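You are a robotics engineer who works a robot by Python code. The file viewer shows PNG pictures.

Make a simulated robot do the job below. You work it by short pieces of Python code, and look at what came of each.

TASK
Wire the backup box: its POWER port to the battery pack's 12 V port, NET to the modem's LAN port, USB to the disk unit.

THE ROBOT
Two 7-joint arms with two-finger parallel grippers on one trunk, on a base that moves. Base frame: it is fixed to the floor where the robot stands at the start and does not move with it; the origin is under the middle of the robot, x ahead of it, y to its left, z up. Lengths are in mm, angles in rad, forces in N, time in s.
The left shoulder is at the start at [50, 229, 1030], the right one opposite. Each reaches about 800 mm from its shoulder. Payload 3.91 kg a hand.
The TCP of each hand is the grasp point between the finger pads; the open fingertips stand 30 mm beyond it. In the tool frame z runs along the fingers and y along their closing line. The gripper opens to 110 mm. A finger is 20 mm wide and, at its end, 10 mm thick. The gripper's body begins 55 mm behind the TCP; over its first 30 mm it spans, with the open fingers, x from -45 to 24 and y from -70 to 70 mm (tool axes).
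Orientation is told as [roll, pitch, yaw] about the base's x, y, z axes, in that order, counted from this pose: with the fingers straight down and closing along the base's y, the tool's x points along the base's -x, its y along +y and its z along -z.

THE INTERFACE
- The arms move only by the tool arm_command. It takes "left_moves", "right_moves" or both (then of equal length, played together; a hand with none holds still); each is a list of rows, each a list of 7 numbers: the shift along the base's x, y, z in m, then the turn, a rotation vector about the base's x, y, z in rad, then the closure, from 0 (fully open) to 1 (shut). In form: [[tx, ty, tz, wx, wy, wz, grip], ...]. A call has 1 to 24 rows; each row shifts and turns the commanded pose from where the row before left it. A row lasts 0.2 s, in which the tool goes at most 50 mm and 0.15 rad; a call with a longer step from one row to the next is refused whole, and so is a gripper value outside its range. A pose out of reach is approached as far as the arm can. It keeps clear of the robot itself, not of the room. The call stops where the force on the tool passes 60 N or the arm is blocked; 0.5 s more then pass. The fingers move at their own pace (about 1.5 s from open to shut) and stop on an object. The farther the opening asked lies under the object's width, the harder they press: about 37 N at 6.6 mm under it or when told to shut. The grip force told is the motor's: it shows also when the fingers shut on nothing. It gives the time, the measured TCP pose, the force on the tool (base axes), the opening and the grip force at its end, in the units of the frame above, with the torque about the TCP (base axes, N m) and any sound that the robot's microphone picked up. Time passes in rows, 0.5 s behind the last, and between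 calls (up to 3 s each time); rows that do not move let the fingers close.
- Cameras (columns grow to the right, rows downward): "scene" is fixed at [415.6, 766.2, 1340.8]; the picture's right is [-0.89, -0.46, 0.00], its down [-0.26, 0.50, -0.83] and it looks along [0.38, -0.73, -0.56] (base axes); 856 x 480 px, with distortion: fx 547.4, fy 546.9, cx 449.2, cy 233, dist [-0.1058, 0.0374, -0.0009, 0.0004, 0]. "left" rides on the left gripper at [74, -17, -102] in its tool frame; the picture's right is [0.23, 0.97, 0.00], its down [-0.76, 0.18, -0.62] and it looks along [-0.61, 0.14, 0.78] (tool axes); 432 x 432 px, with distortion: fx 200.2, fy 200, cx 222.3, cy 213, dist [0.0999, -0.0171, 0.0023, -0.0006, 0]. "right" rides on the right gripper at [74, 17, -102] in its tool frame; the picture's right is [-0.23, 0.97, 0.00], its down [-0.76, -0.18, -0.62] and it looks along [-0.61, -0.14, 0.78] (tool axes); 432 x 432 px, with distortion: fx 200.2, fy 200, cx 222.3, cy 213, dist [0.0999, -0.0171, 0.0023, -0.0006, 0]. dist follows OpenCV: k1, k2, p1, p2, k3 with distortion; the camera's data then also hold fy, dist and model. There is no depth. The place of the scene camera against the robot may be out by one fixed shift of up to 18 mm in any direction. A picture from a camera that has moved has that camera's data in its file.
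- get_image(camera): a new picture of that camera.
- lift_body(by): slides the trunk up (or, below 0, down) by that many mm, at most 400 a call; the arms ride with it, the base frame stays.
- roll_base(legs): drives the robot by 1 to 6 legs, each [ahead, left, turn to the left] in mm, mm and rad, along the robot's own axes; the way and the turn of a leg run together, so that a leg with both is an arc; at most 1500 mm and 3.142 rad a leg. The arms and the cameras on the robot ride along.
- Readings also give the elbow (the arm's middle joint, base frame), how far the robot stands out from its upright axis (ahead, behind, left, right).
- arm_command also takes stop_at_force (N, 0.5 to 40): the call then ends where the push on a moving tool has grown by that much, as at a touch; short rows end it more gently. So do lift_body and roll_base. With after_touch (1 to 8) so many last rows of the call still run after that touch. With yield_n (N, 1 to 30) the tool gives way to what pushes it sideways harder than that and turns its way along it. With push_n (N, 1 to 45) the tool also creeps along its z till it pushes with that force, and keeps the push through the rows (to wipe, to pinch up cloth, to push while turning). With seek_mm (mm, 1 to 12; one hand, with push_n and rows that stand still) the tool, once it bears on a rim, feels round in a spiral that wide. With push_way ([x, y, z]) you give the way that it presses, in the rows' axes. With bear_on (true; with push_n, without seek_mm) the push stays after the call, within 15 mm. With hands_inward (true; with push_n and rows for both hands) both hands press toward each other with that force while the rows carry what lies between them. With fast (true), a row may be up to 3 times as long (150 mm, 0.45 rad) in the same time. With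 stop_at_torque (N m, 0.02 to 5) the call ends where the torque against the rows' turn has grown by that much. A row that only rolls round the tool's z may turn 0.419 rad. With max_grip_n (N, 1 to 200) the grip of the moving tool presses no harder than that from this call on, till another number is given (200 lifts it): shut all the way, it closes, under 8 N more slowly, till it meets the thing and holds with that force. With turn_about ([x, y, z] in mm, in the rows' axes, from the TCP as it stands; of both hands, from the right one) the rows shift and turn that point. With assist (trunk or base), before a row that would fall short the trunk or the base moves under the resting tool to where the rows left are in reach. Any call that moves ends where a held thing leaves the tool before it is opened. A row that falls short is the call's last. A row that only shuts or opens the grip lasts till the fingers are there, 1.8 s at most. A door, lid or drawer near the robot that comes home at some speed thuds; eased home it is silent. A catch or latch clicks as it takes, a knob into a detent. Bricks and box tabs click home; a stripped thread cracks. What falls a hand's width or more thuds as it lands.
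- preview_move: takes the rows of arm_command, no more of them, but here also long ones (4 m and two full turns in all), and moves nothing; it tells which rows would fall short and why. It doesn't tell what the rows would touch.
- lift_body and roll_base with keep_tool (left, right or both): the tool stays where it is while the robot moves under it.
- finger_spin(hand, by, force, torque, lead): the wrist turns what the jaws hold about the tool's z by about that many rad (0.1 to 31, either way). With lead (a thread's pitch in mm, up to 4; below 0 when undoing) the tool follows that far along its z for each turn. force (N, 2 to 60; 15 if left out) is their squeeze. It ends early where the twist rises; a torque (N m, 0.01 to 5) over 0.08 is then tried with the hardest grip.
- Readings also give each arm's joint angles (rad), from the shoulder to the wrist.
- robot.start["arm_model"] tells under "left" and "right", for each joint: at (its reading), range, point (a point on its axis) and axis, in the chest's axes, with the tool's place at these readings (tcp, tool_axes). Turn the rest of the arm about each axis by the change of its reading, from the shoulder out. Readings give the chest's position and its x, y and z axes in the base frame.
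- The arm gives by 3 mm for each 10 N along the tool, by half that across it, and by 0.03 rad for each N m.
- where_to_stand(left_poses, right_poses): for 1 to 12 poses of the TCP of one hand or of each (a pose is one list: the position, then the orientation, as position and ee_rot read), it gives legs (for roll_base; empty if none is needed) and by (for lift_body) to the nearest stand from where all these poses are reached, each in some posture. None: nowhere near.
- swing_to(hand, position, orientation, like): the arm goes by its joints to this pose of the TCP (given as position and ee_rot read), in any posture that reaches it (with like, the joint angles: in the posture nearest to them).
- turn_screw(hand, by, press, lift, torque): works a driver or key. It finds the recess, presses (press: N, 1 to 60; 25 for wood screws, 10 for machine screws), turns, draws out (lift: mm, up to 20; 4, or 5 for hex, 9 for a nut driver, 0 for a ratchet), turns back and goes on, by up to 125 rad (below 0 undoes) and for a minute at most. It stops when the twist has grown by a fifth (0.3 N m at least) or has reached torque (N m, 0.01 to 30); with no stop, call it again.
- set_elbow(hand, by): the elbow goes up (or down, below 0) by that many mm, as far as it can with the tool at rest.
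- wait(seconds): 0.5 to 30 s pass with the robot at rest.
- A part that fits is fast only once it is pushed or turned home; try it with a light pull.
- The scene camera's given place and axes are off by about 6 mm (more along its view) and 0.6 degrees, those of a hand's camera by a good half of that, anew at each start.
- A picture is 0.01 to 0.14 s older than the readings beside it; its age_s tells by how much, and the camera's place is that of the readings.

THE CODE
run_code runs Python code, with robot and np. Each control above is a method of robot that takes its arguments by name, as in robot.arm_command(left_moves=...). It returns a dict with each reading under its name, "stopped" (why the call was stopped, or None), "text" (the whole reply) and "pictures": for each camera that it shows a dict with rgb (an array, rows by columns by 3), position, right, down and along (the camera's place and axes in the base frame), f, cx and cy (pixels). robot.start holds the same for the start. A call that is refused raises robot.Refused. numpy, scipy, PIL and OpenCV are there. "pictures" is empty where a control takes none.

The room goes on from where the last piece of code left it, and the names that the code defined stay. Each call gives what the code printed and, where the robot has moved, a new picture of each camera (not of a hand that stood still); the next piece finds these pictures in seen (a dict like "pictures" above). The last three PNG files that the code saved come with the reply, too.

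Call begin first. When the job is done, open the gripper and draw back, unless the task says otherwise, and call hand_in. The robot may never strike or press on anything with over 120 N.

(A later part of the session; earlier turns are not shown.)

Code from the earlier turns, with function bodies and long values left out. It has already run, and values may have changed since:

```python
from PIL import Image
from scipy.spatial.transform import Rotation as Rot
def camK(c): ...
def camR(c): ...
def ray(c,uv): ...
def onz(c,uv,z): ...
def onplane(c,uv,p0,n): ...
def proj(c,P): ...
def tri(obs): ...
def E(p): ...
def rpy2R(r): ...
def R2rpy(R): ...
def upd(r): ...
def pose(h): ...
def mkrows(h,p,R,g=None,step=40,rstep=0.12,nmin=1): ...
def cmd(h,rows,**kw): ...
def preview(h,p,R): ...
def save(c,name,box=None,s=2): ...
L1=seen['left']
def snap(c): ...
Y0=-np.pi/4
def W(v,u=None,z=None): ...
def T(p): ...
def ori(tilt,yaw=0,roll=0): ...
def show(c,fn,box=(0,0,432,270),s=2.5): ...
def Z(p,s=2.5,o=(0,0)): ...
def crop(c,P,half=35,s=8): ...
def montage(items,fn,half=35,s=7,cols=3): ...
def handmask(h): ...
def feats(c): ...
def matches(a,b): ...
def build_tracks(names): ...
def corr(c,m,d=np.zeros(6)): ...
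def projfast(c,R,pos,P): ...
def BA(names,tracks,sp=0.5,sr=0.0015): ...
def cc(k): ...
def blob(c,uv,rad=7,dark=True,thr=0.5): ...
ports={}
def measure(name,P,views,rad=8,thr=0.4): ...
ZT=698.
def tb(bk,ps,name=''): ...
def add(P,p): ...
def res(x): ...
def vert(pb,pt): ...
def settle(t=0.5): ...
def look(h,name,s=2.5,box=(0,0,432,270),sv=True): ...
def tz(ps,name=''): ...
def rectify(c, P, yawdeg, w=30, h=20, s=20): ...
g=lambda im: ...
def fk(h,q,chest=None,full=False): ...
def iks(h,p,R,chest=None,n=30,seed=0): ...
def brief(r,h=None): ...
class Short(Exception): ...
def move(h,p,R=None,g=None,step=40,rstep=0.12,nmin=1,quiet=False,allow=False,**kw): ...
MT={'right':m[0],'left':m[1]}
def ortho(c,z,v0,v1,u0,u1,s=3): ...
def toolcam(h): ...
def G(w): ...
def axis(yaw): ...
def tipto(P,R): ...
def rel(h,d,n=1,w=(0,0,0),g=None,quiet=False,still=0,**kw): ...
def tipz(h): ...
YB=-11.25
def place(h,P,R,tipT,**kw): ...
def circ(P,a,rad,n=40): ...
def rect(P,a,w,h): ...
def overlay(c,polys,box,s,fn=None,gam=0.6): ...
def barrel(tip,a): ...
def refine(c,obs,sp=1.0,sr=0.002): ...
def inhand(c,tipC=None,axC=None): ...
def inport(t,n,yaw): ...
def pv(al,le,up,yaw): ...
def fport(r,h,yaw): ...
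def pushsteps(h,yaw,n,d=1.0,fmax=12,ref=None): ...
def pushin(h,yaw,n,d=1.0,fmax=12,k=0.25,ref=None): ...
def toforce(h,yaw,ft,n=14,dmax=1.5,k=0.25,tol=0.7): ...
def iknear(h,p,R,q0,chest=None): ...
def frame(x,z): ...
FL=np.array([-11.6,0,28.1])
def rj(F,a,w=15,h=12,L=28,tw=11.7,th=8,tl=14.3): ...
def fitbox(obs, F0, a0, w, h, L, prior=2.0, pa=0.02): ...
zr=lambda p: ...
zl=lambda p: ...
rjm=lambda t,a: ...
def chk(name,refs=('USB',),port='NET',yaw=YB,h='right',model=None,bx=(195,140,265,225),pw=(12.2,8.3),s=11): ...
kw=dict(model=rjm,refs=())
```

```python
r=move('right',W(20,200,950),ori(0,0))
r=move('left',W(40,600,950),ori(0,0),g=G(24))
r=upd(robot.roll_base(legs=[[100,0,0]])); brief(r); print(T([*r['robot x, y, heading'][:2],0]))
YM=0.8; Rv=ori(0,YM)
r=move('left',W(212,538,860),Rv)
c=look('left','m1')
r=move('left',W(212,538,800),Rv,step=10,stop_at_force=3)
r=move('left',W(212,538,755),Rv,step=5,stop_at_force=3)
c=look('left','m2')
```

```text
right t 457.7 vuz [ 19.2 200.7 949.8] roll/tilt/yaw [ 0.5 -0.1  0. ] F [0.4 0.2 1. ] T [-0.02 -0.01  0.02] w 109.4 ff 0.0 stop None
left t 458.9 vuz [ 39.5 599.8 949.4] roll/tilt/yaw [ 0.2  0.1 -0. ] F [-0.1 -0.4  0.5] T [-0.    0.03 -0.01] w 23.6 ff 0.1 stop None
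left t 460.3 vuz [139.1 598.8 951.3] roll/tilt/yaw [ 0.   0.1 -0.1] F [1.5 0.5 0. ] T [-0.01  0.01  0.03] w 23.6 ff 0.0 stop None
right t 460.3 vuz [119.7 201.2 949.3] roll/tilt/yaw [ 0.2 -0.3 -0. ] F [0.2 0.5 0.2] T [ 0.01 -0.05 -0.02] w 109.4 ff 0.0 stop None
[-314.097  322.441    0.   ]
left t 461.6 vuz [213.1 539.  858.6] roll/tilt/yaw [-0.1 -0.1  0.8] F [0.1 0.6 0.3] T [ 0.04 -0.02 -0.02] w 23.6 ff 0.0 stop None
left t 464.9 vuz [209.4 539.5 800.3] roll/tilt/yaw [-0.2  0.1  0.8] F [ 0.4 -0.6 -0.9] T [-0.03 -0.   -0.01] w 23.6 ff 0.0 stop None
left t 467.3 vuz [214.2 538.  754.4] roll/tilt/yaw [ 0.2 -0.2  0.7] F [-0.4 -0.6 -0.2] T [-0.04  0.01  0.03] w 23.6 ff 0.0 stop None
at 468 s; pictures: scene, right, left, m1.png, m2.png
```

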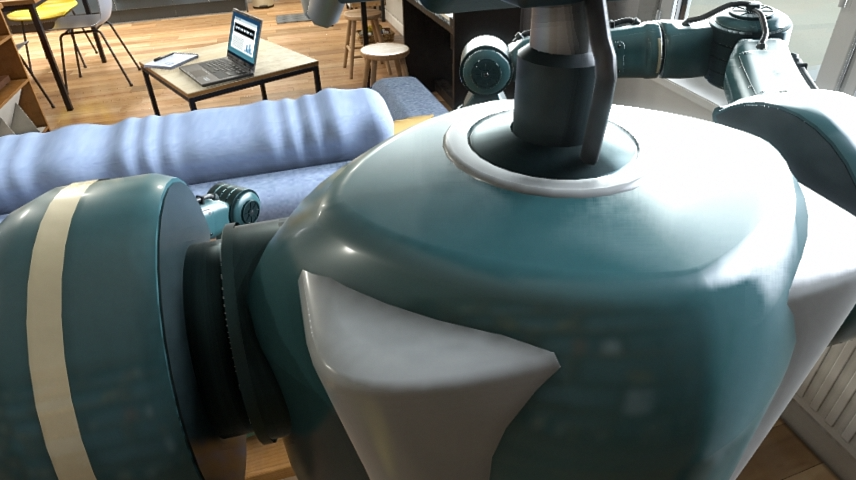

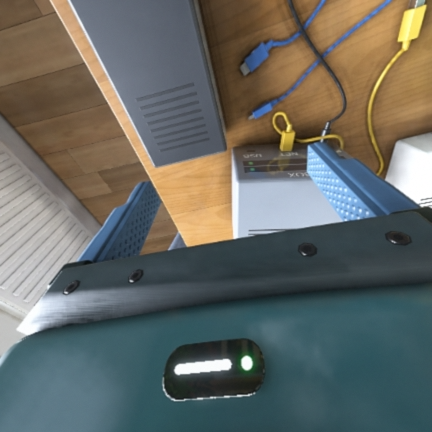

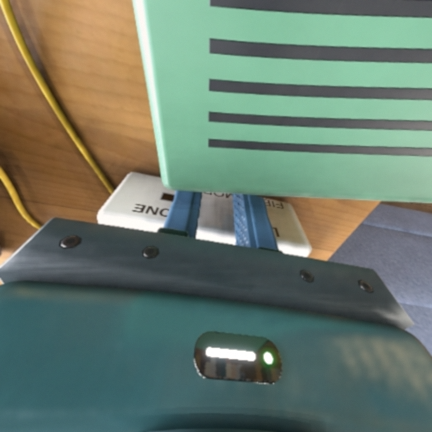

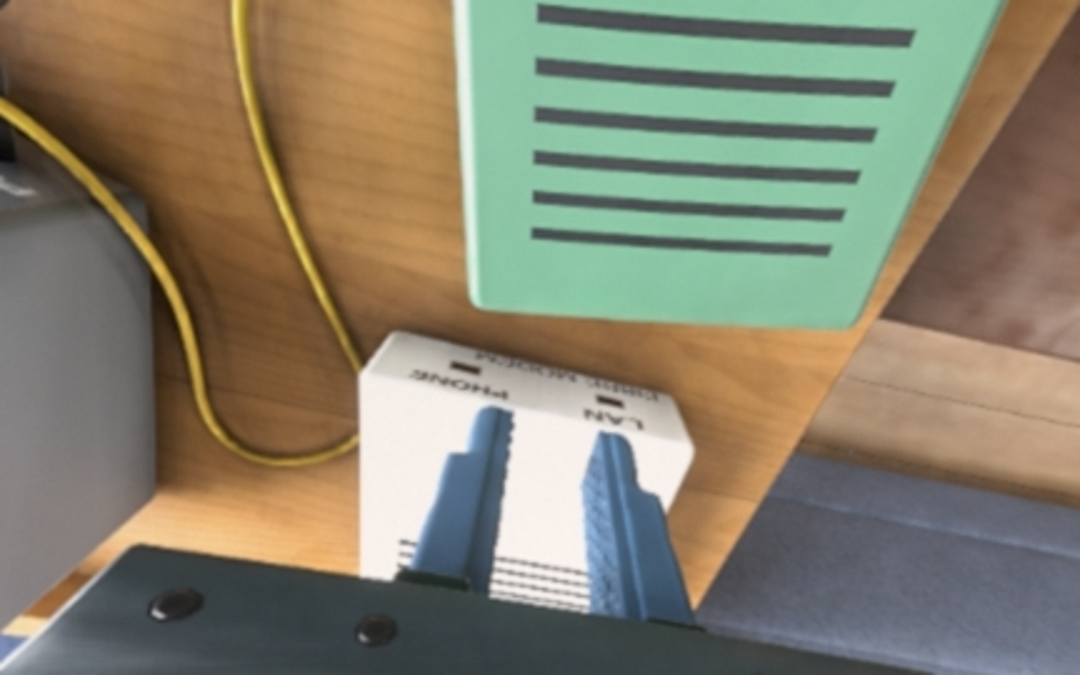

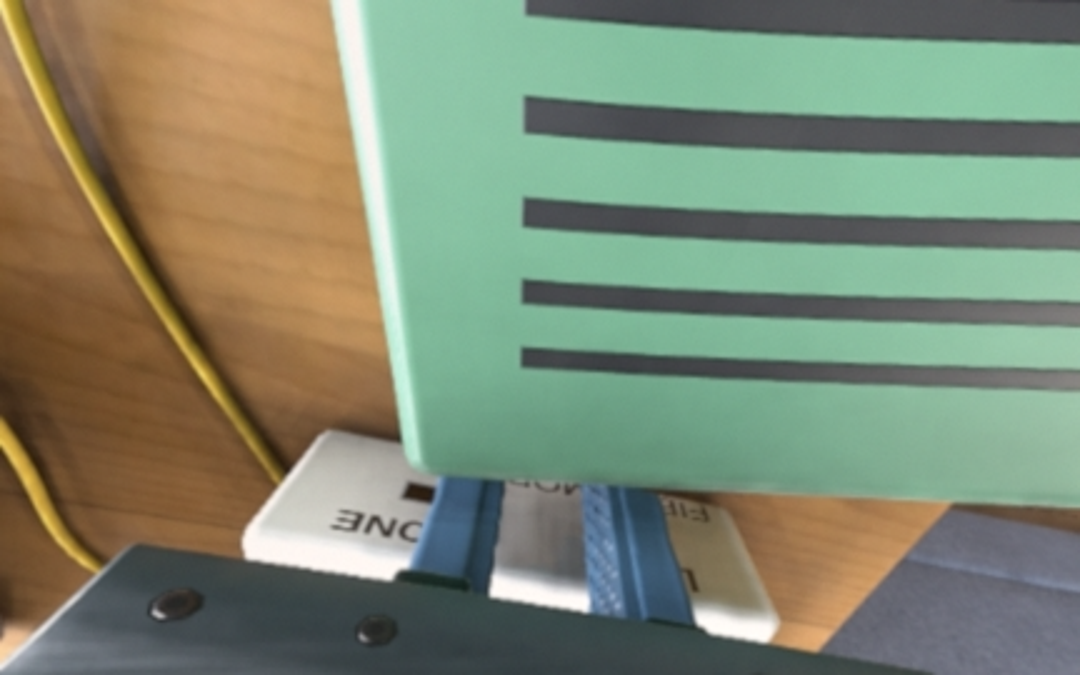

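```python
r=rel('left',pv(14,0,0,YM),n=14,stop_at_force=2)
pushsteps('left',YM,8,d=2.0,fmax=16)
c=look('left','m3')
```

```text
left t 470.6 vuz [222.3 536.1 755.6] roll/tilt/yaw [ 0.1 -0.1  0.8] F [-0.6 -0.2  0. ] T [-0.01 -0.03  0.  ] w 23.5 ff 0.0 stop stopped in row 11 (left hand): the force on the tool changed by as much as was asked; the commanded pose now lies on the row's line, as far along as the tool got
   !! stopped in row 11 (left hand): the force on the tool changed by as much as was asked; the commanded pose now lies on the row's line, as far along as the tool got
0 d [0.1 0.1 0. ] F [-6.2  0.   1.3] T [ 0.01 -0.03  0.12] []
1 d [ 2.1  1.3 -1.5] F [-7.8 -0.3  1. ] T [ 0.01 -0.05  0.03] []
2 d [ 4.2  1.  -0.8] F [-7.5  0.1  1.1] T [-0.04 -0.06  0.07] []
3 d [ 6.   1.4 -1.3] F [-7.9 -0.2  1.8] T [-0.01 -0.05  0.  ] []
4 d [ 5.4  0.8 -1. ] F [-8.   0.7  1.4] T [-0.   -0.07  0.  ] []
5 d [10.1  0.8 -0.4] F [-7.  -0.1  0.9] T [ 0.03 -0.06 -0.03] []
6 d [10.7  1.2 -1.2] F [-7.7  0.5  0.4] T [ 0.01 -0.04 -0.01] []
7 d [12.7  1.  -0.7] F [-8.2  0.8  2.1] T [-0.05 -0.06  0.  ] []
at 478 s; pictures: scene, left, m3.png
```

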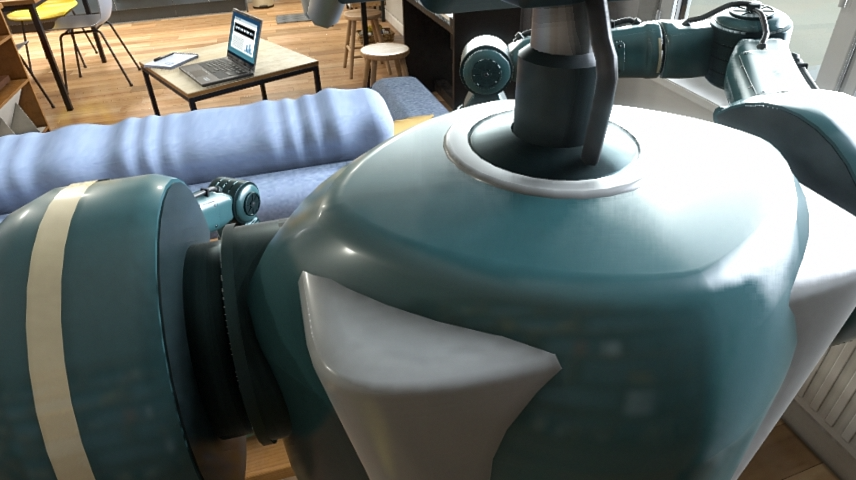

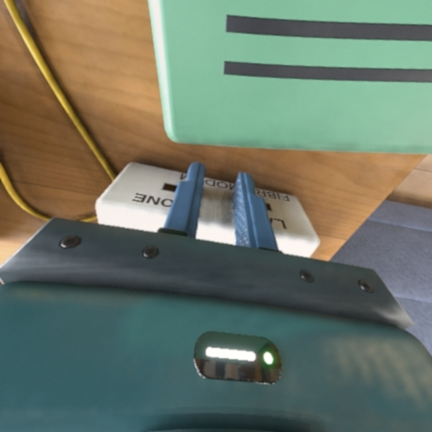

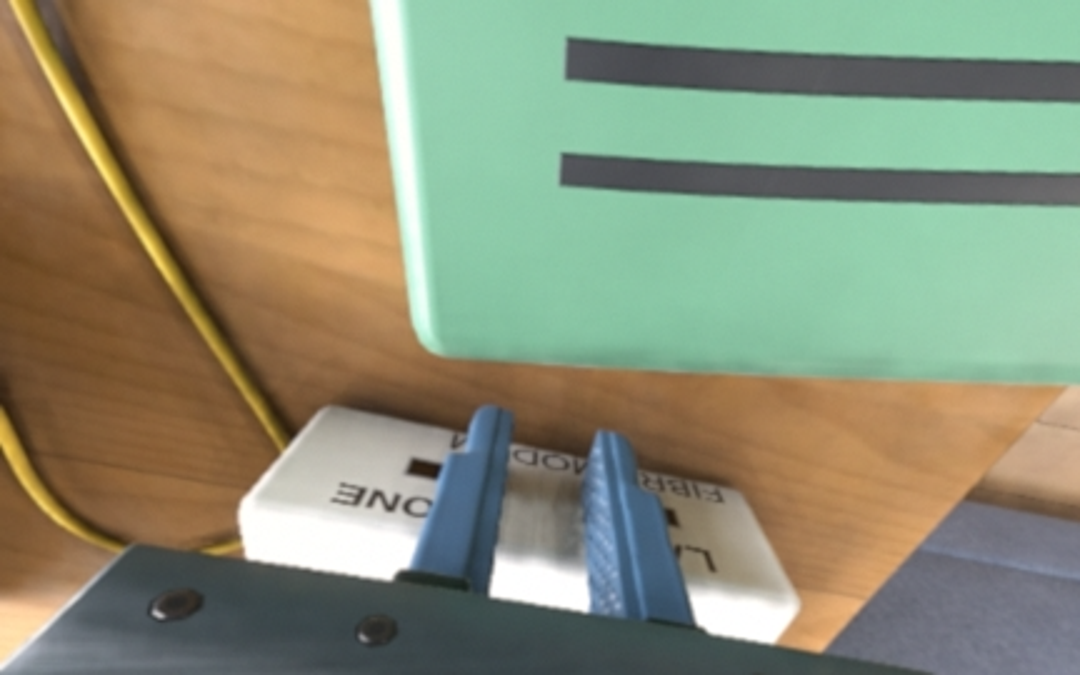

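```python
r=rel('left',pv(5,0,0,YM),n=5,still=2)
r=rel('left',pv(-12,0,0,YM),n=4)
r=rel('left',[0,0,70],n=5,stop_at_force=4)
r=move('left',W(235,560,830),Rv,g=0,nmin=6); c=look('left','m4')
r=move('left',W(200,500,835),ori(12,30)); c=look('left','m5',sv=False)
r=move('left',W(215,610,835),ori(12,-30)); c=look('left','m6')
r=move('left',W(100,600,950),ori(0,0))
r=move('left',W(-10,620,950),ori(-22,0)); c=look('left','m7')
```

```text
left t 479.7 vuz [241.3 536.3 756.3] roll/tilt/yaw [ 0.1 -0.2  0.6] F [-7.7  1.3  1.9] T [-0.06 -0.08 -0.02] w 23.7 ff 0.0 stop None
left t 480.8 vuz [229.3 536.8 755.3] roll/tilt/yaw [ 0.1 -0.1  0.6] F [ 0.1  0.1 -0.8] T [-0.01 -0.02  0.03] w 23.7 ff 0.0 stop None
left t 484.0 vuz [231.5 536.7 825.5] roll/tilt/yaw [ 0.  -0.2  0.7] F [-0.4 -0.5 -0.5] T [ 0.03 -0.01  0.02] w 23.7 ff 0.0 stop None
left t 485.6 vuz [233.6 560.6 829.1] roll/tilt/yaw [-0.1 -0.2  0.7] F [0.5 0.8 0.6] T [ 0.03 -0.01 -0.03] w 110.0 ff 0.1 stop None
left t 487.6 vuz [200.5 498.9 834.9] roll/tilt/yaw [ 0.1 12.4 30.2] F [-1.4  0.1  1.2] T [-0.01 -0.    0.02] w 110.0 ff 0.0 stop None
left t 490.2 vuz [215.7 611.8 836.3] roll/tilt/yaw [  0.2  11.9 -29.9] F [-0.8 -0.6  0.3] T [ 0.01  0.01 -0.02] w 110.0 ff 0.0 stop None
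left t 492.1 vuz [ 99.9 602.2 950. ] roll/tilt/yaw [ 0.1  0.1 -0. ] F [-0.4  0.8  0.2] T [0.01 0.   0.03] w 110.0 ff 0.0 stop None
left t 493.3 vuz [ -9.7 618.6 948.6] roll/tilt/yaw [ -0.2 -22.3  -0.1] F [0.4 0.5 0. ] T [ 0.02  0.01 -0.01] w 110.0 ff 0.0 stop None
at 494 s; pictures: scene, left, m4.png, m6.png, m7.png
```

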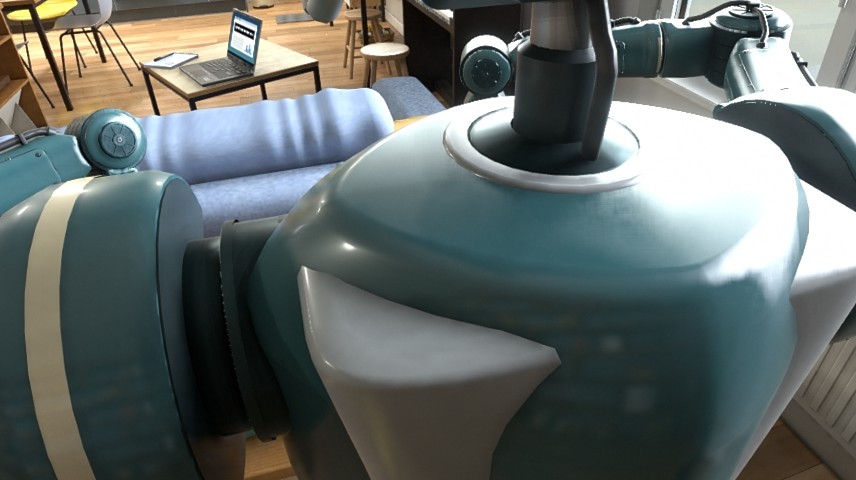

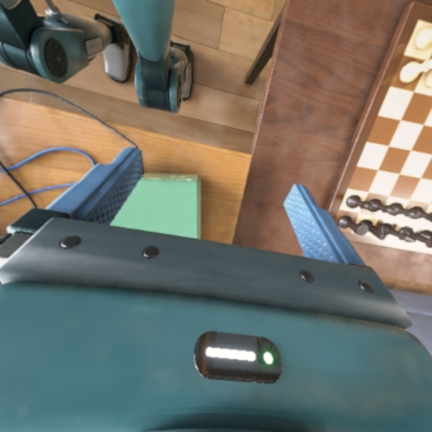

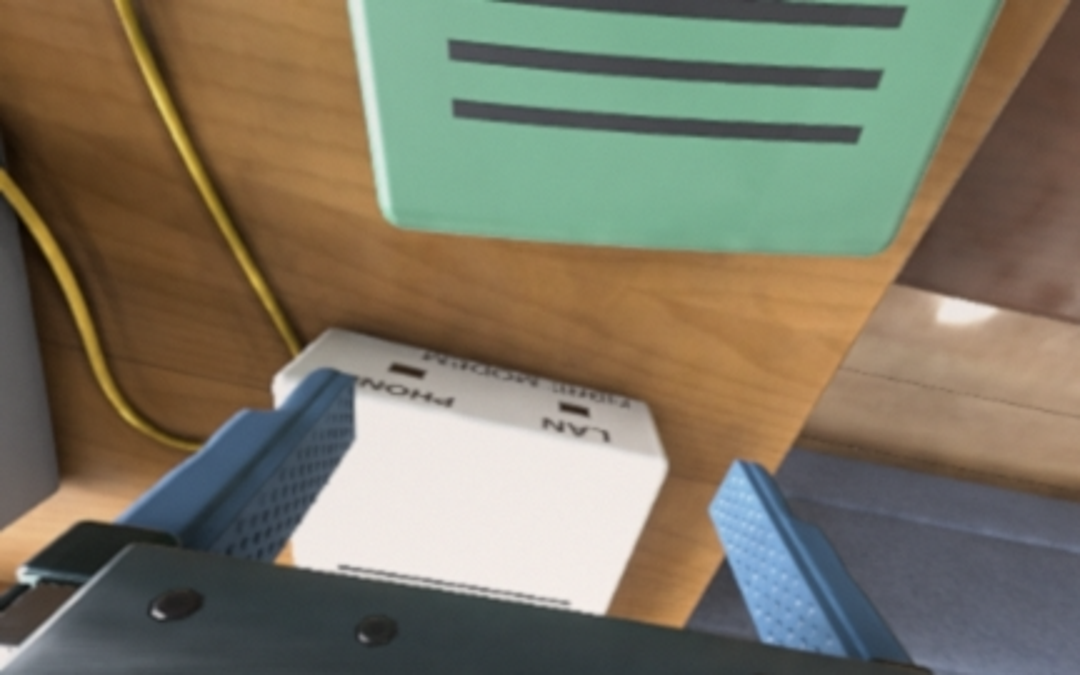

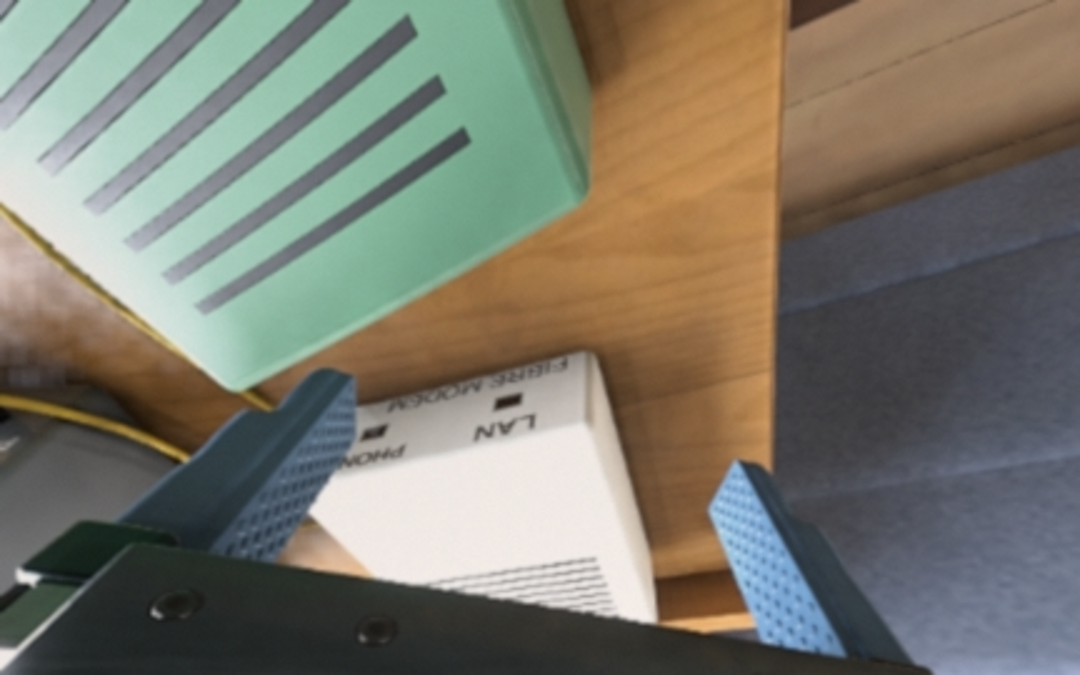

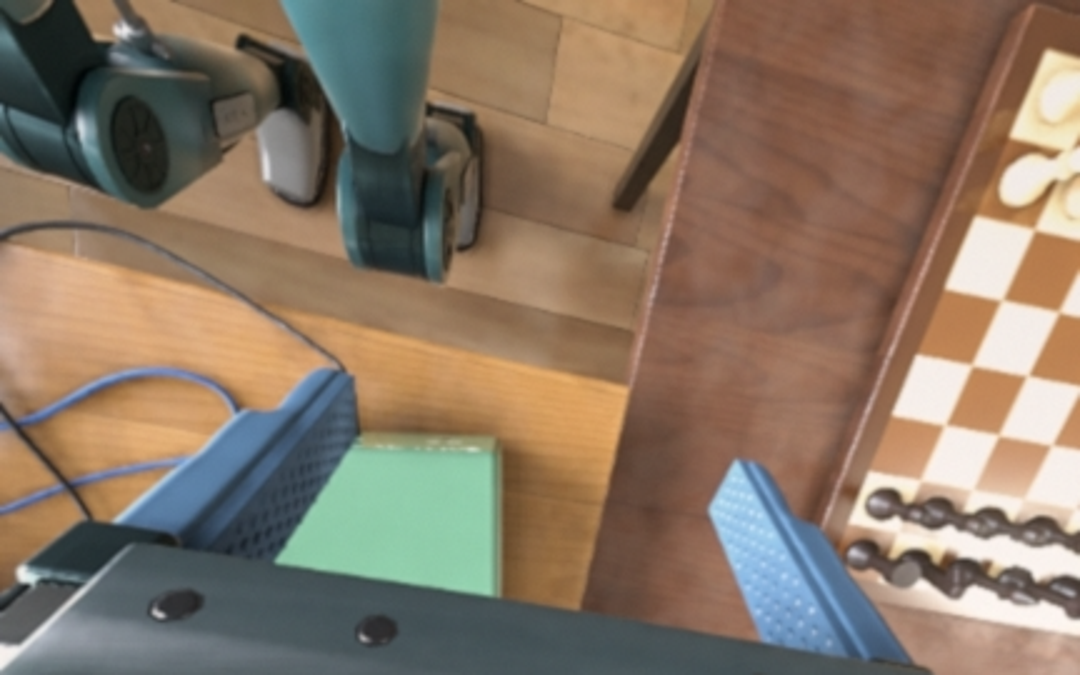

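```python
lan0=ports['LAN'].copy()
P=tz({'m4':(574,409),'m6':(508,402)}); measure('LAN',P,['m4','m5','m6'],7,.5)
P=tz({'m4':(407,371),'m6':(373,433)}); measure('PHONE',P,['m4','m5','m6'],9,.5)
d=T(ports['LAN'])-T(ports['PHONE']); print(np.degrees(np.arctan2(-d[0],d[1])),np.linalg.norm(d))
a=onz(cc('m4'),Z((330,328)),ZT);b=onz(cc('m4'),Z((647,402)),ZT); d=T(b)-T(a); print(T(a),T(b),np.degrees(np.arctan2(-d[0],d[1])))
c=cc('m7')
print('feet',[T(onz(c,Z(p),20)) for p in [(300,205),(462,250),(478,110),(240,38)]],'chess leg',T(onz(c,Z((622,208)),0)))
print('knee',[T(onz(c,Z(p),z)) for p in [(352,265),(440,280)] for z in (500,570)])
print('chess edge',[T(onz(c,Z(p),z)) for p in [(718,0),(630,380)] for z in (450,600,700)])
for z in (400,450,500,550,600,650,700): print(z,T(onz(corr(L1|{'hand':'left'},MT['left']),(253,175),z)),T(onz(c,Z((718,0)),z)))
```

```text
[248.232 574.224 734.242] 0.1
LAN [249.576 573.653 731.183] [[-0.8, -0.1], [0.2, 0.3], [0.3, -0.3]]
 [248.526 505.228 734.953] 0.2
PHONE [250.151 503.821 731.444] [[-0.7, 0.0], [0.2, 0.3], [0.2, -0.4]]
0.47202818924990675 69.83486600735495
[254.176 464.544 698.   ] [251.943 613.676 698.   ] 0.8578246216882056
feet [array([-231.038,  204.817,   20.   ]), array([-235.013,  475.563,   20.   ]), array([-438.141,  472.871,   20.   ]), array([-424.5  ,  114.715,   20.   ])] chess leg [-372.465  746.698    0.   ]
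knee [array([-106.347,  434.144,  500.   ]), array([-98.033, 454.819, 570.   ]), array([-114.433,  516.559,  500.   ]), array([-105.13 ,  527.158,  570.   ])]
chess edge [array([-409.387,  732.947,  450.   ]), array([-319.987,  701.7  ,  600.   ]), array([-260.387,  680.868,  700.   ]), array([-67.896, 741.046, 450.   ]), array([-60.775, 707.847, 600.   ]), array([-56.027, 685.715, 700.   ])]
400 [-462.273  993.845  400.   ] [-439.186  743.363  400.   ]
450 [-453.272  922.089  450.   ] [-409.387  732.947  450.   ]
500 [-444.272  850.333  500.   ] [-379.587  722.532  500.   ]
550 [-435.272  778.578  550.   ] [-349.787  712.116  550.   ]
600 [-426.271  706.822  600.   ] [-319.987  701.7    600.   ]
650 [-417.271  635.067  650.   ] [-290.187  691.284  650.   ]
700 [-408.271  563.311  700.   ] [-260.387  680.868  700.   ]
at 494 s; pictures: none, as the robot has not moved
```

```python
r=move('left',W(80,620,980),ori(0,0))
r=upd(robot.roll_base(legs=[[0,62,0],[0,0,0.175]])); brief(r); print(T([*r['robot x, y, heading'][:2],0]),np.degrees(r['robot x, y, heading'][2]-Y0))
qL=np.array(r['left_joint angles']);qR=np.array(r['right_joint angles'])
ch=(np.array(r['chest position'])-[0,0,70],np.array(r['chest axes']).T)
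print('L insert',iknear('left',W(234,574,755),ori(0,0.7),qL,ch))
for yw,tl in [(65,25),(80,22),(50,25)]:
    Rh=ori(tl,yw); print('R hold',yw,iknear('right',tipto(W(315,480,760),Rh),Rh,qR,ch))
for psi,F in [(-85,W(150,430,920)),(-70,W(130,440,920)),(-60,W(120,450,920))]:
    aH=axis(psi); R1=frame(aH,axis(psi+90)); p1=F-R1@FL; R2=ori(5,psi); p2=F-16.5*aH-24*R2[:,2]
    q=qR.copy()
    Ra=ori(0,psi+180)
    for t in np.linspace(0,1,6): q,e,mg=iknear('right',p1,ori(0,(psi+180)*t),q)
    for t in np.linspace(0,1,6): q,e,mg=iknear('right',p1,Rot.from_rotvec(t*Rot.from_matrix(R1@Ra.T).as_rotvec()).as_matrix()@Ra,q)
    print(psi,q,e,mg,T(fk('right',q,full=True)[2][3]),T(fk('right',q,full=True)[2][5]),iknear('left',p2,R2,qL))
```

```text
left t 494.9 vuz [ 80.  620.  981.3] roll/tilt/yaw [-0.2 -0.  -0.1] F [-1.   0.1  0.1] T [0.04 0.01 0.01] w 110.0 ff 0.0 stop None
left t 496.9 vuz [ 21.1 744.7 980.1] roll/tilt/yaw [-0.3  0.1  9.9] F [ 0.5 -0.9 -0.3] T [0.04 0.02 0.  ] w 110.0 ff 0.0 stop None
right t 496.9 vuz [133.6 339.9 949.7] roll/tilt/yaw [ 0.2 -0.2 10. ] F [-0.3  0.4 -0.2] T [ 0.03  0.   -0.02] w 109.4 ff 0.0 stop None
[-311.198  383.747    0.   ] 10.049574497019783
L insert (array([ 1.304,  0.234, -1.505,  0.986,  1.351, -1.43 ,  0.592]), np.float64(0.010550182763438443), np.float64(0.5769442293187144))
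R hold 65 (array([ 1.402,  0.213, -1.651,  0.939,  1.615, -0.956, -0.26 ]), np.float64(0.014618102810459277), np.float64(0.6143329829102212))
R hold 80 (array([ 1.385,  0.12 , -1.579,  0.723,  1.712, -1.104, -0.681]), np.float64(0.02444453172734029), np.float64(0.5216206878893513))
R hold 50 (array([ 1.448,  0.218, -1.748,  1.038,  1.496, -0.903,  0.17 ]), np.float64(0.01108801560746997), np.float64(0.619311580591694))
-85 [ 1.745 -0.222 -2.566  2.02   0.398 -2.007  1.179] 0.6606445210084786 4.440892098500626e-16 [  54.826  295.973 1176.156] [-65.894 399.734 921.03 ] (array([ 1.468,  0.22 , -1.458,  1.478,  1.497, -1.57 , -0.413]), np.float64(0.007751389159636801), np.float64(0.4367297169522648))
-70 [ 1.28   0.374 -2.163  2.137 -0.556 -1.792  0.402] 0.0034701703446108024 0.21487581257057453 [  67.285  118.836 1045.613] [-70.987 354.507 920.017] (array([ 1.462,  0.289, -1.461,  1.629,  1.477, -1.568, -0.071]), np.float64(0.0057678133532022), np.float64(0.4395791391449919))
-60 [ 1.142  0.54  -2.025  2.172 -0.74  -1.488  0.291] 0.004009737857481544 0.3412402098645546 [  43.435   67.417 1018.312] [-63.089 330.905 920.018] (array([ 1.458,  0.333, -1.461,  1.709,  1.463, -1.57 ,  0.139]), np.float64(0.004805711744836572), np.float64(0.43692024908494087))
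at 497 s; pictures: scene, right, left
```

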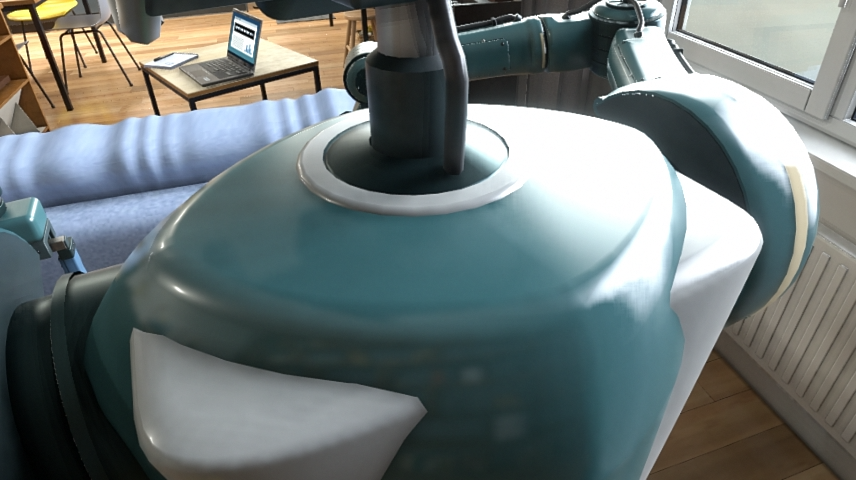

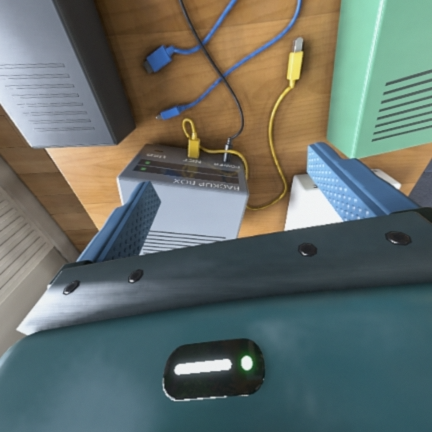

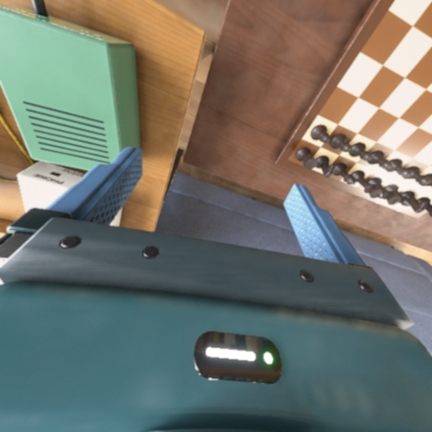

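```python
Rv=ori(0,0,3)
r=move('right',W(63,430,870),Rv,g=G(22))
r=move('right',tipto(W(63,435.3,738),Rv),Rv,step=20)
c=look('right','y25',sv=False)
Image.fromarray(ortho(cc('y25'),713,30,130,390,490,9)).save('a.png')
```

```text
right t 498.2 vuz [ 62.1 429.4 869.3] roll/tilt/yaw [ 2.8 -0.1  0. ] F [ 0.5 -0.1  0.1] T [ 0.01  0.04 -0.01] w 22.1 ff 0.0 stop None
right t 499.8 vuz [ 62.7 433.7 767.9] roll/tilt/yaw [ 3.4 -0.1  0.1] F [-0.6  0.1 -0.4] T [ 0.04 -0.01  0.03] w 22.1 ff 0.0 stop None
at 500 s; pictures: scene, right, a.png
```

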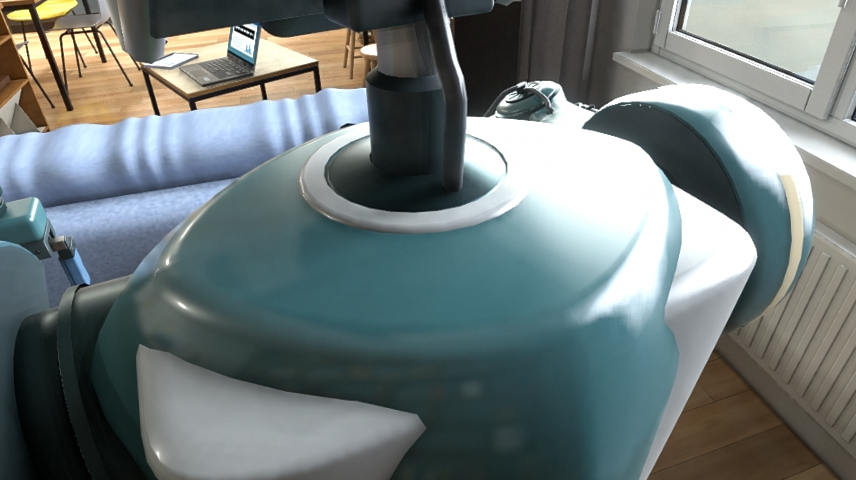

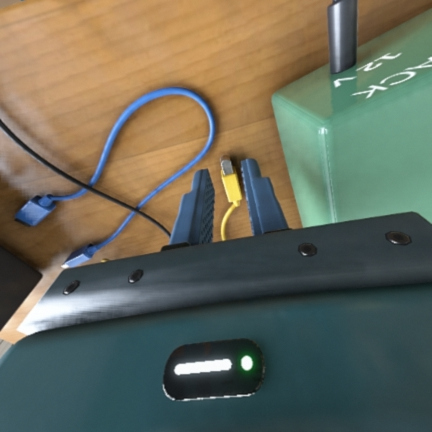

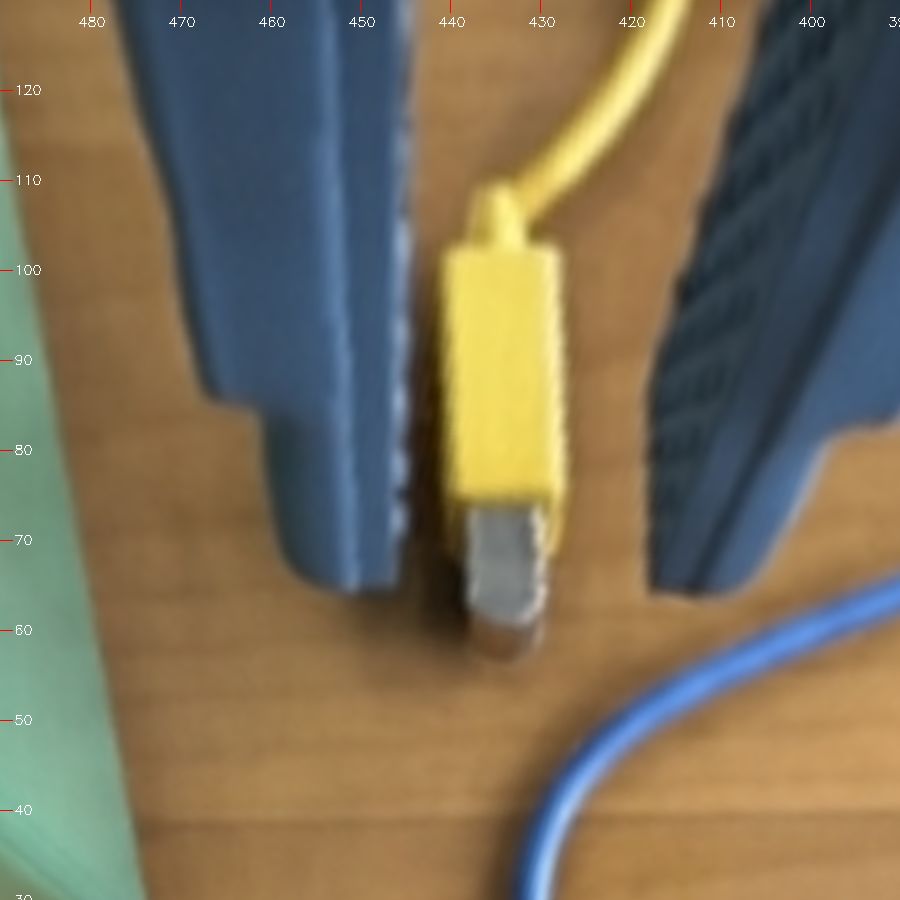

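```python
r=move('right',tipto(W(62.8,435.3,716),Rv),Rv,step=6,stop_at_force=3)
r=move('right',tipto(W(62.8,435.3,705.8),Rv),Rv,step=1.5,stop_at_force=2.5); print(tipz('right'))
c=look('right','y26',box=(170,120,290,230),s=8)
if not r['stopped']:
    r=rel('right',[0,0,0],g=G(13),still=2)
    r=rel('right',[0,0,0],g=1.0,still=4)
    pr,Rr=pose('right'); FL=Rr.T@(W(74.7,435.3,708)-pr); print(FL)
    r=rel('right',[0,0,25],n=4)
    c=look('right','y27',box=(170,120,290,230),s=8)
```

```text
right t 501.6 vuz [ 64.8 433.7 747.2] roll/tilt/yaw [ 2.8 -0.  -0. ] F [-0.7  0.4 -0.3] T [-0.01 -0.01  0.  ] w 22.1 ff 0.0 stop None
right t 503.6 vuz [ 61.8 434.2 735.6] roll/tilt/yaw [ 2.9 -0.1  0. ] F [ 0.4  0.1 -0.3] T [-0.01 -0.03  0.  ] w 22.1 ff 0.1 stop None
705.6190664795322
right t 505.1 vuz [ 61.5 433.9 735.5] roll/tilt/yaw [3.4 0.1 0. ] F [0.1 0.  0.2] T [-0.05  0.02  0.  ] w 13.2 ff 0.0 stop None
right t 506.5 vuz [ 61.5 433.9 735.5] roll/tilt/yaw [3.4 0.1 0. ] F [-0.4 -0.1 -0.2] T [ 0.01 -0.01  0.  ] w 6.9 ff 36.8 stop None
[-13.127  -0.212  27.562]
right t 507.7 vuz [ 61.4 435.2 761.6] roll/tilt/yaw [3.4 0.1 0. ] F [-0.   0.7  0.7] T [ 0.   -0.01 -0.03] w 6.9 ff 37.1 stop None
at 508 s; pictures: scene, right, y26.png, y27.png
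```

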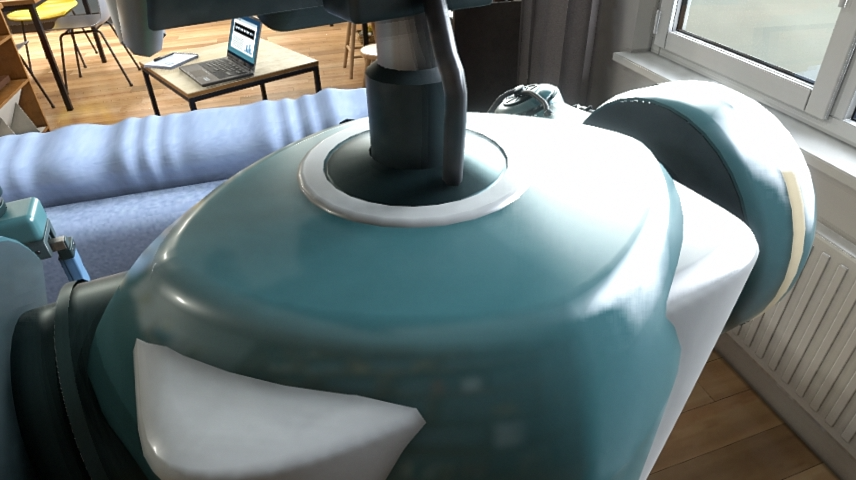

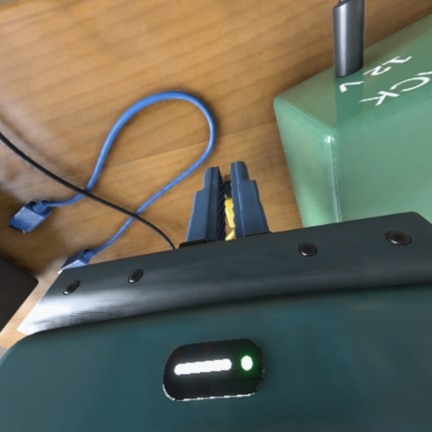

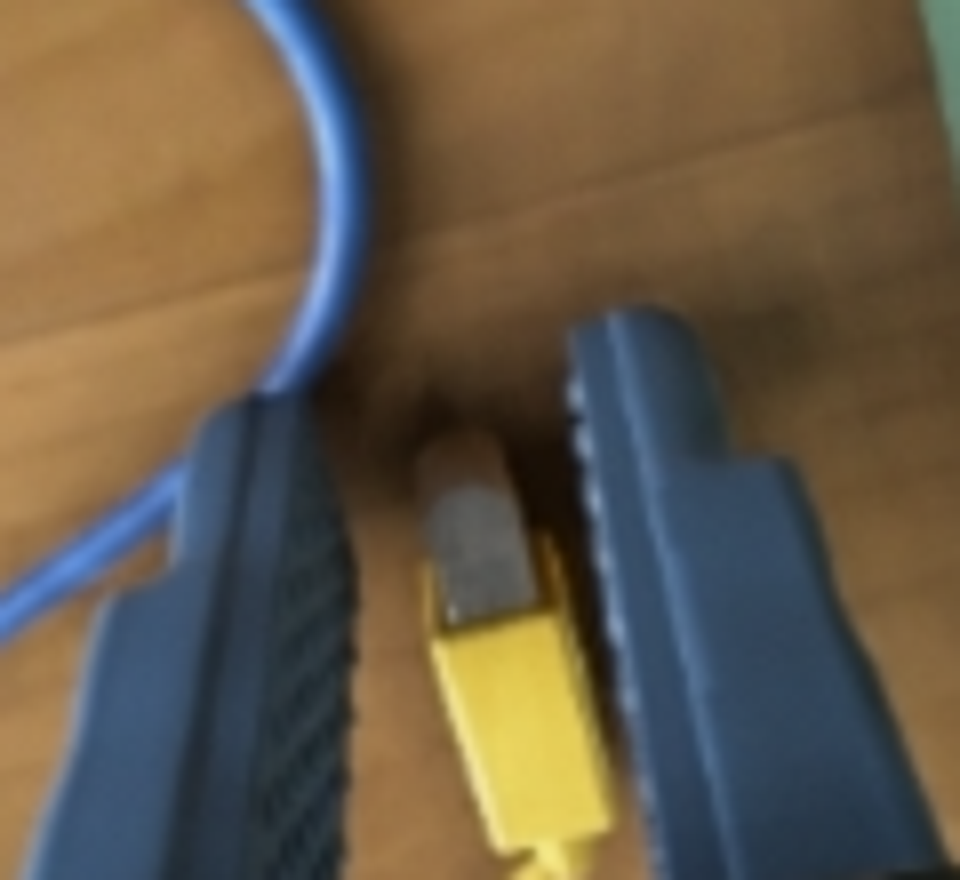

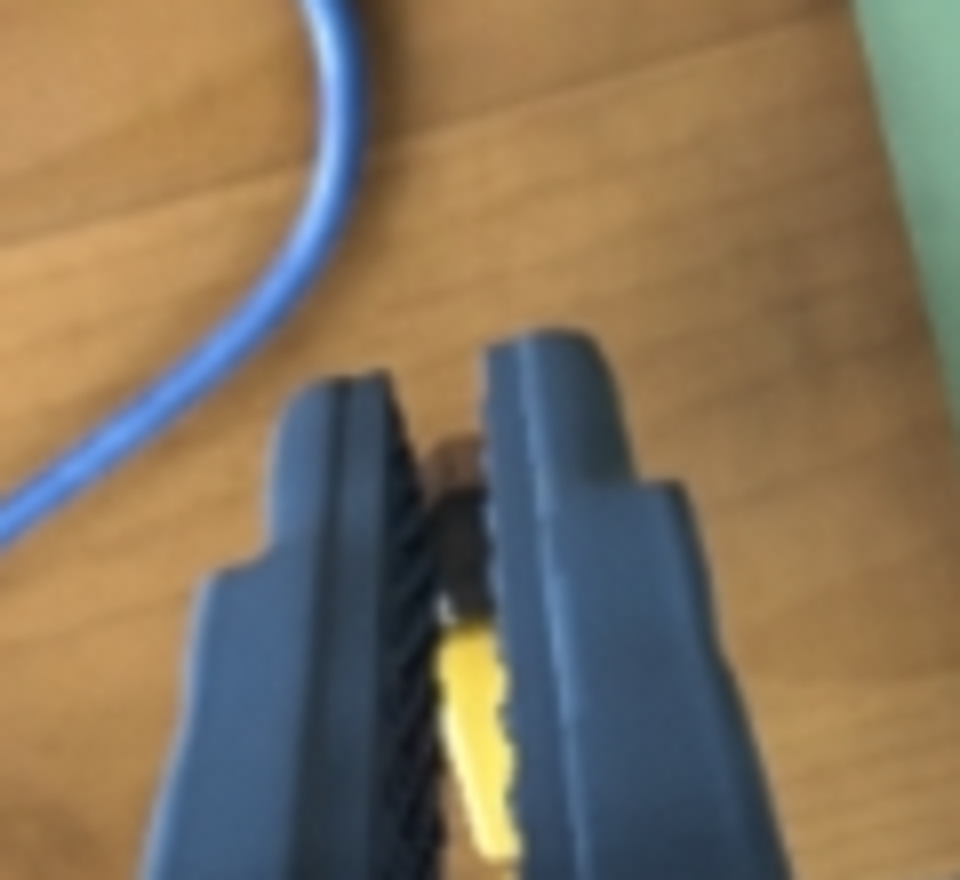

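```python
FL=np.array([-12.8,0,27.7])
psi=-60; F=W(130,450,920); aH=axis(psi); R1=frame(aH,axis(psi+90)); p1=F-R1@FL
R2=ori(5,psi); p2=F-16.5*aH-26*R2[:,2]
r=move('right',W(90,435,915),ori(0,0),step=20)
r=move('right',W(100,435,920),ori(0,120),rstep=0.08)
r=move('right',p1,R1,rstep=0.08); print(r['right_joint angles'])
r=move('left',p2-70*R2[:,2]-50*aH,R2,g=G(32))
c=look('left','y28')
```

```text
right t 510.3 vuz [ 90.5 434.4 914.1] roll/tilt/yaw [-0.1 -0.2  0. ] F [-0.6  0.1  0.2] T [-0.01 -0.    0.01] w 6.9 ff 37.6 stop None
right t 516.6 vuz [101.  434.8 919.5] roll/tilt/yaw [ -0.2   0.3 119.9] F [ 0.1 -0.4 -0.2] T [-0.05  0.04 -0.01] w 6.9 ff 36.6 stop None
right t 521.1 vuz [110.8 428.4 919.4] roll/tilt/yaw [-89.7   0.2 120.1] F [-0.1 -0.5 -0.7] T [-0.01  0.01 -0.05] w 6.9 ff 37.2 stop None
[1.307, 0.482, -2.157, 2.175, -0.641, -1.557, 0.407]
left t 524.0 vuz [  93.1  513.3 1015.5] roll/tilt/yaw [  0.1   4.9 -60.3] F [-0.8  0.1 -0.6] T [ 0.02  0.02 -0.03] w 32.6 ff 0.1 stop None
at 524 s; pictures: scene, right, left, y28.png
```

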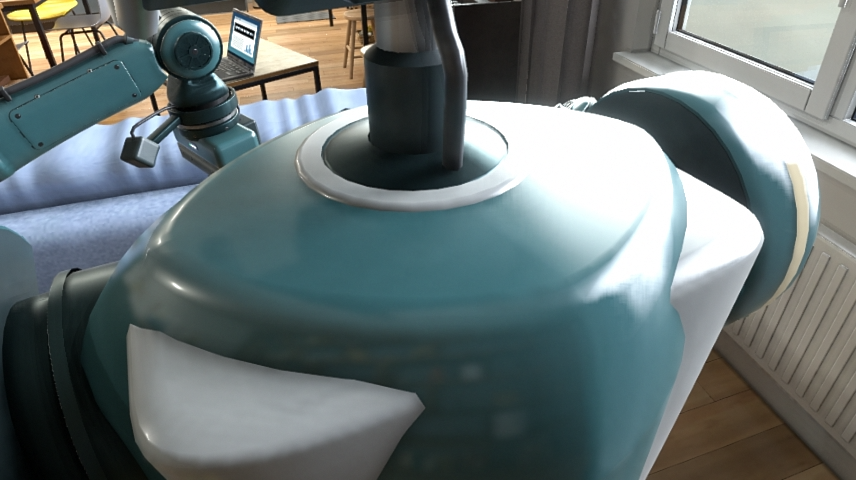

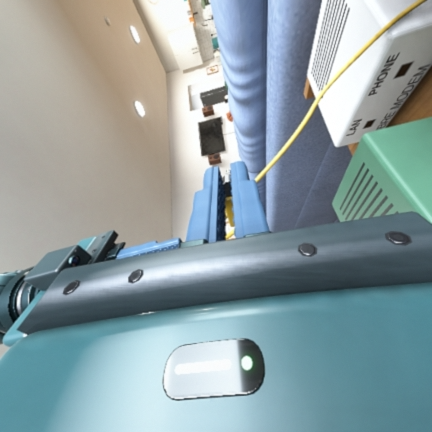

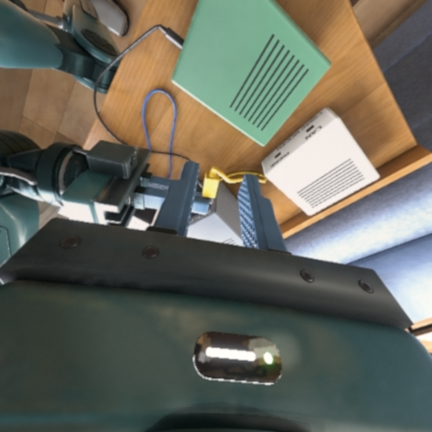

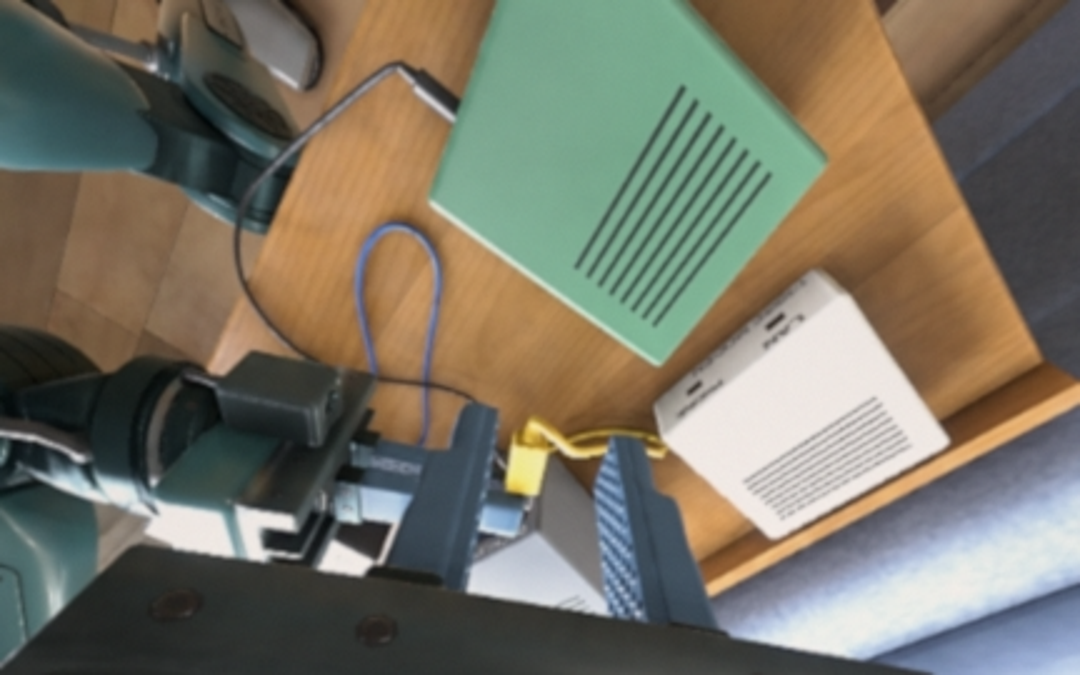

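```python
pr,Rr=pose('right'); Fk=(pr+Rr@FL+F)/2; p2=Fk-16.5*aH-26*R2[:,2]
r=move('left',p2-25*R2[:,2]-8*aH,R2,step=10,stop_at_force=3)
look('left','y29',sv=False)
r=move('left',p2-4*aH,R2,step=4,stop_at_force=2.5)
look('left','y30',sv=False)
bx=(180,140,260,230)
Image.fromarray(np.hstack([overlay(cc(k),rj(Fk,aH,h=11.4),bx,10,gam=1.) for k in ('y29','y30')])).save('a.png')
```

```text
left t 527.4 vuz [113.8 478.9 971.4] roll/tilt/yaw [  0.2   4.9 -60. ] F [ 0.3  0.3 -0.2] T [ 0.01  0.   -0.01] w 32.6 ff 0.1 stop None
left t 529.7 vuz [118.6 470.7 945.6] roll/tilt/yaw [ -0.1   4.8 -59.9] F [ 0.1  0.3 -1. ] T [-0.01  0.01  0.01] w 32.6 ff 0.0 stop None
at 531 s; pictures: scene, left, a.png
```

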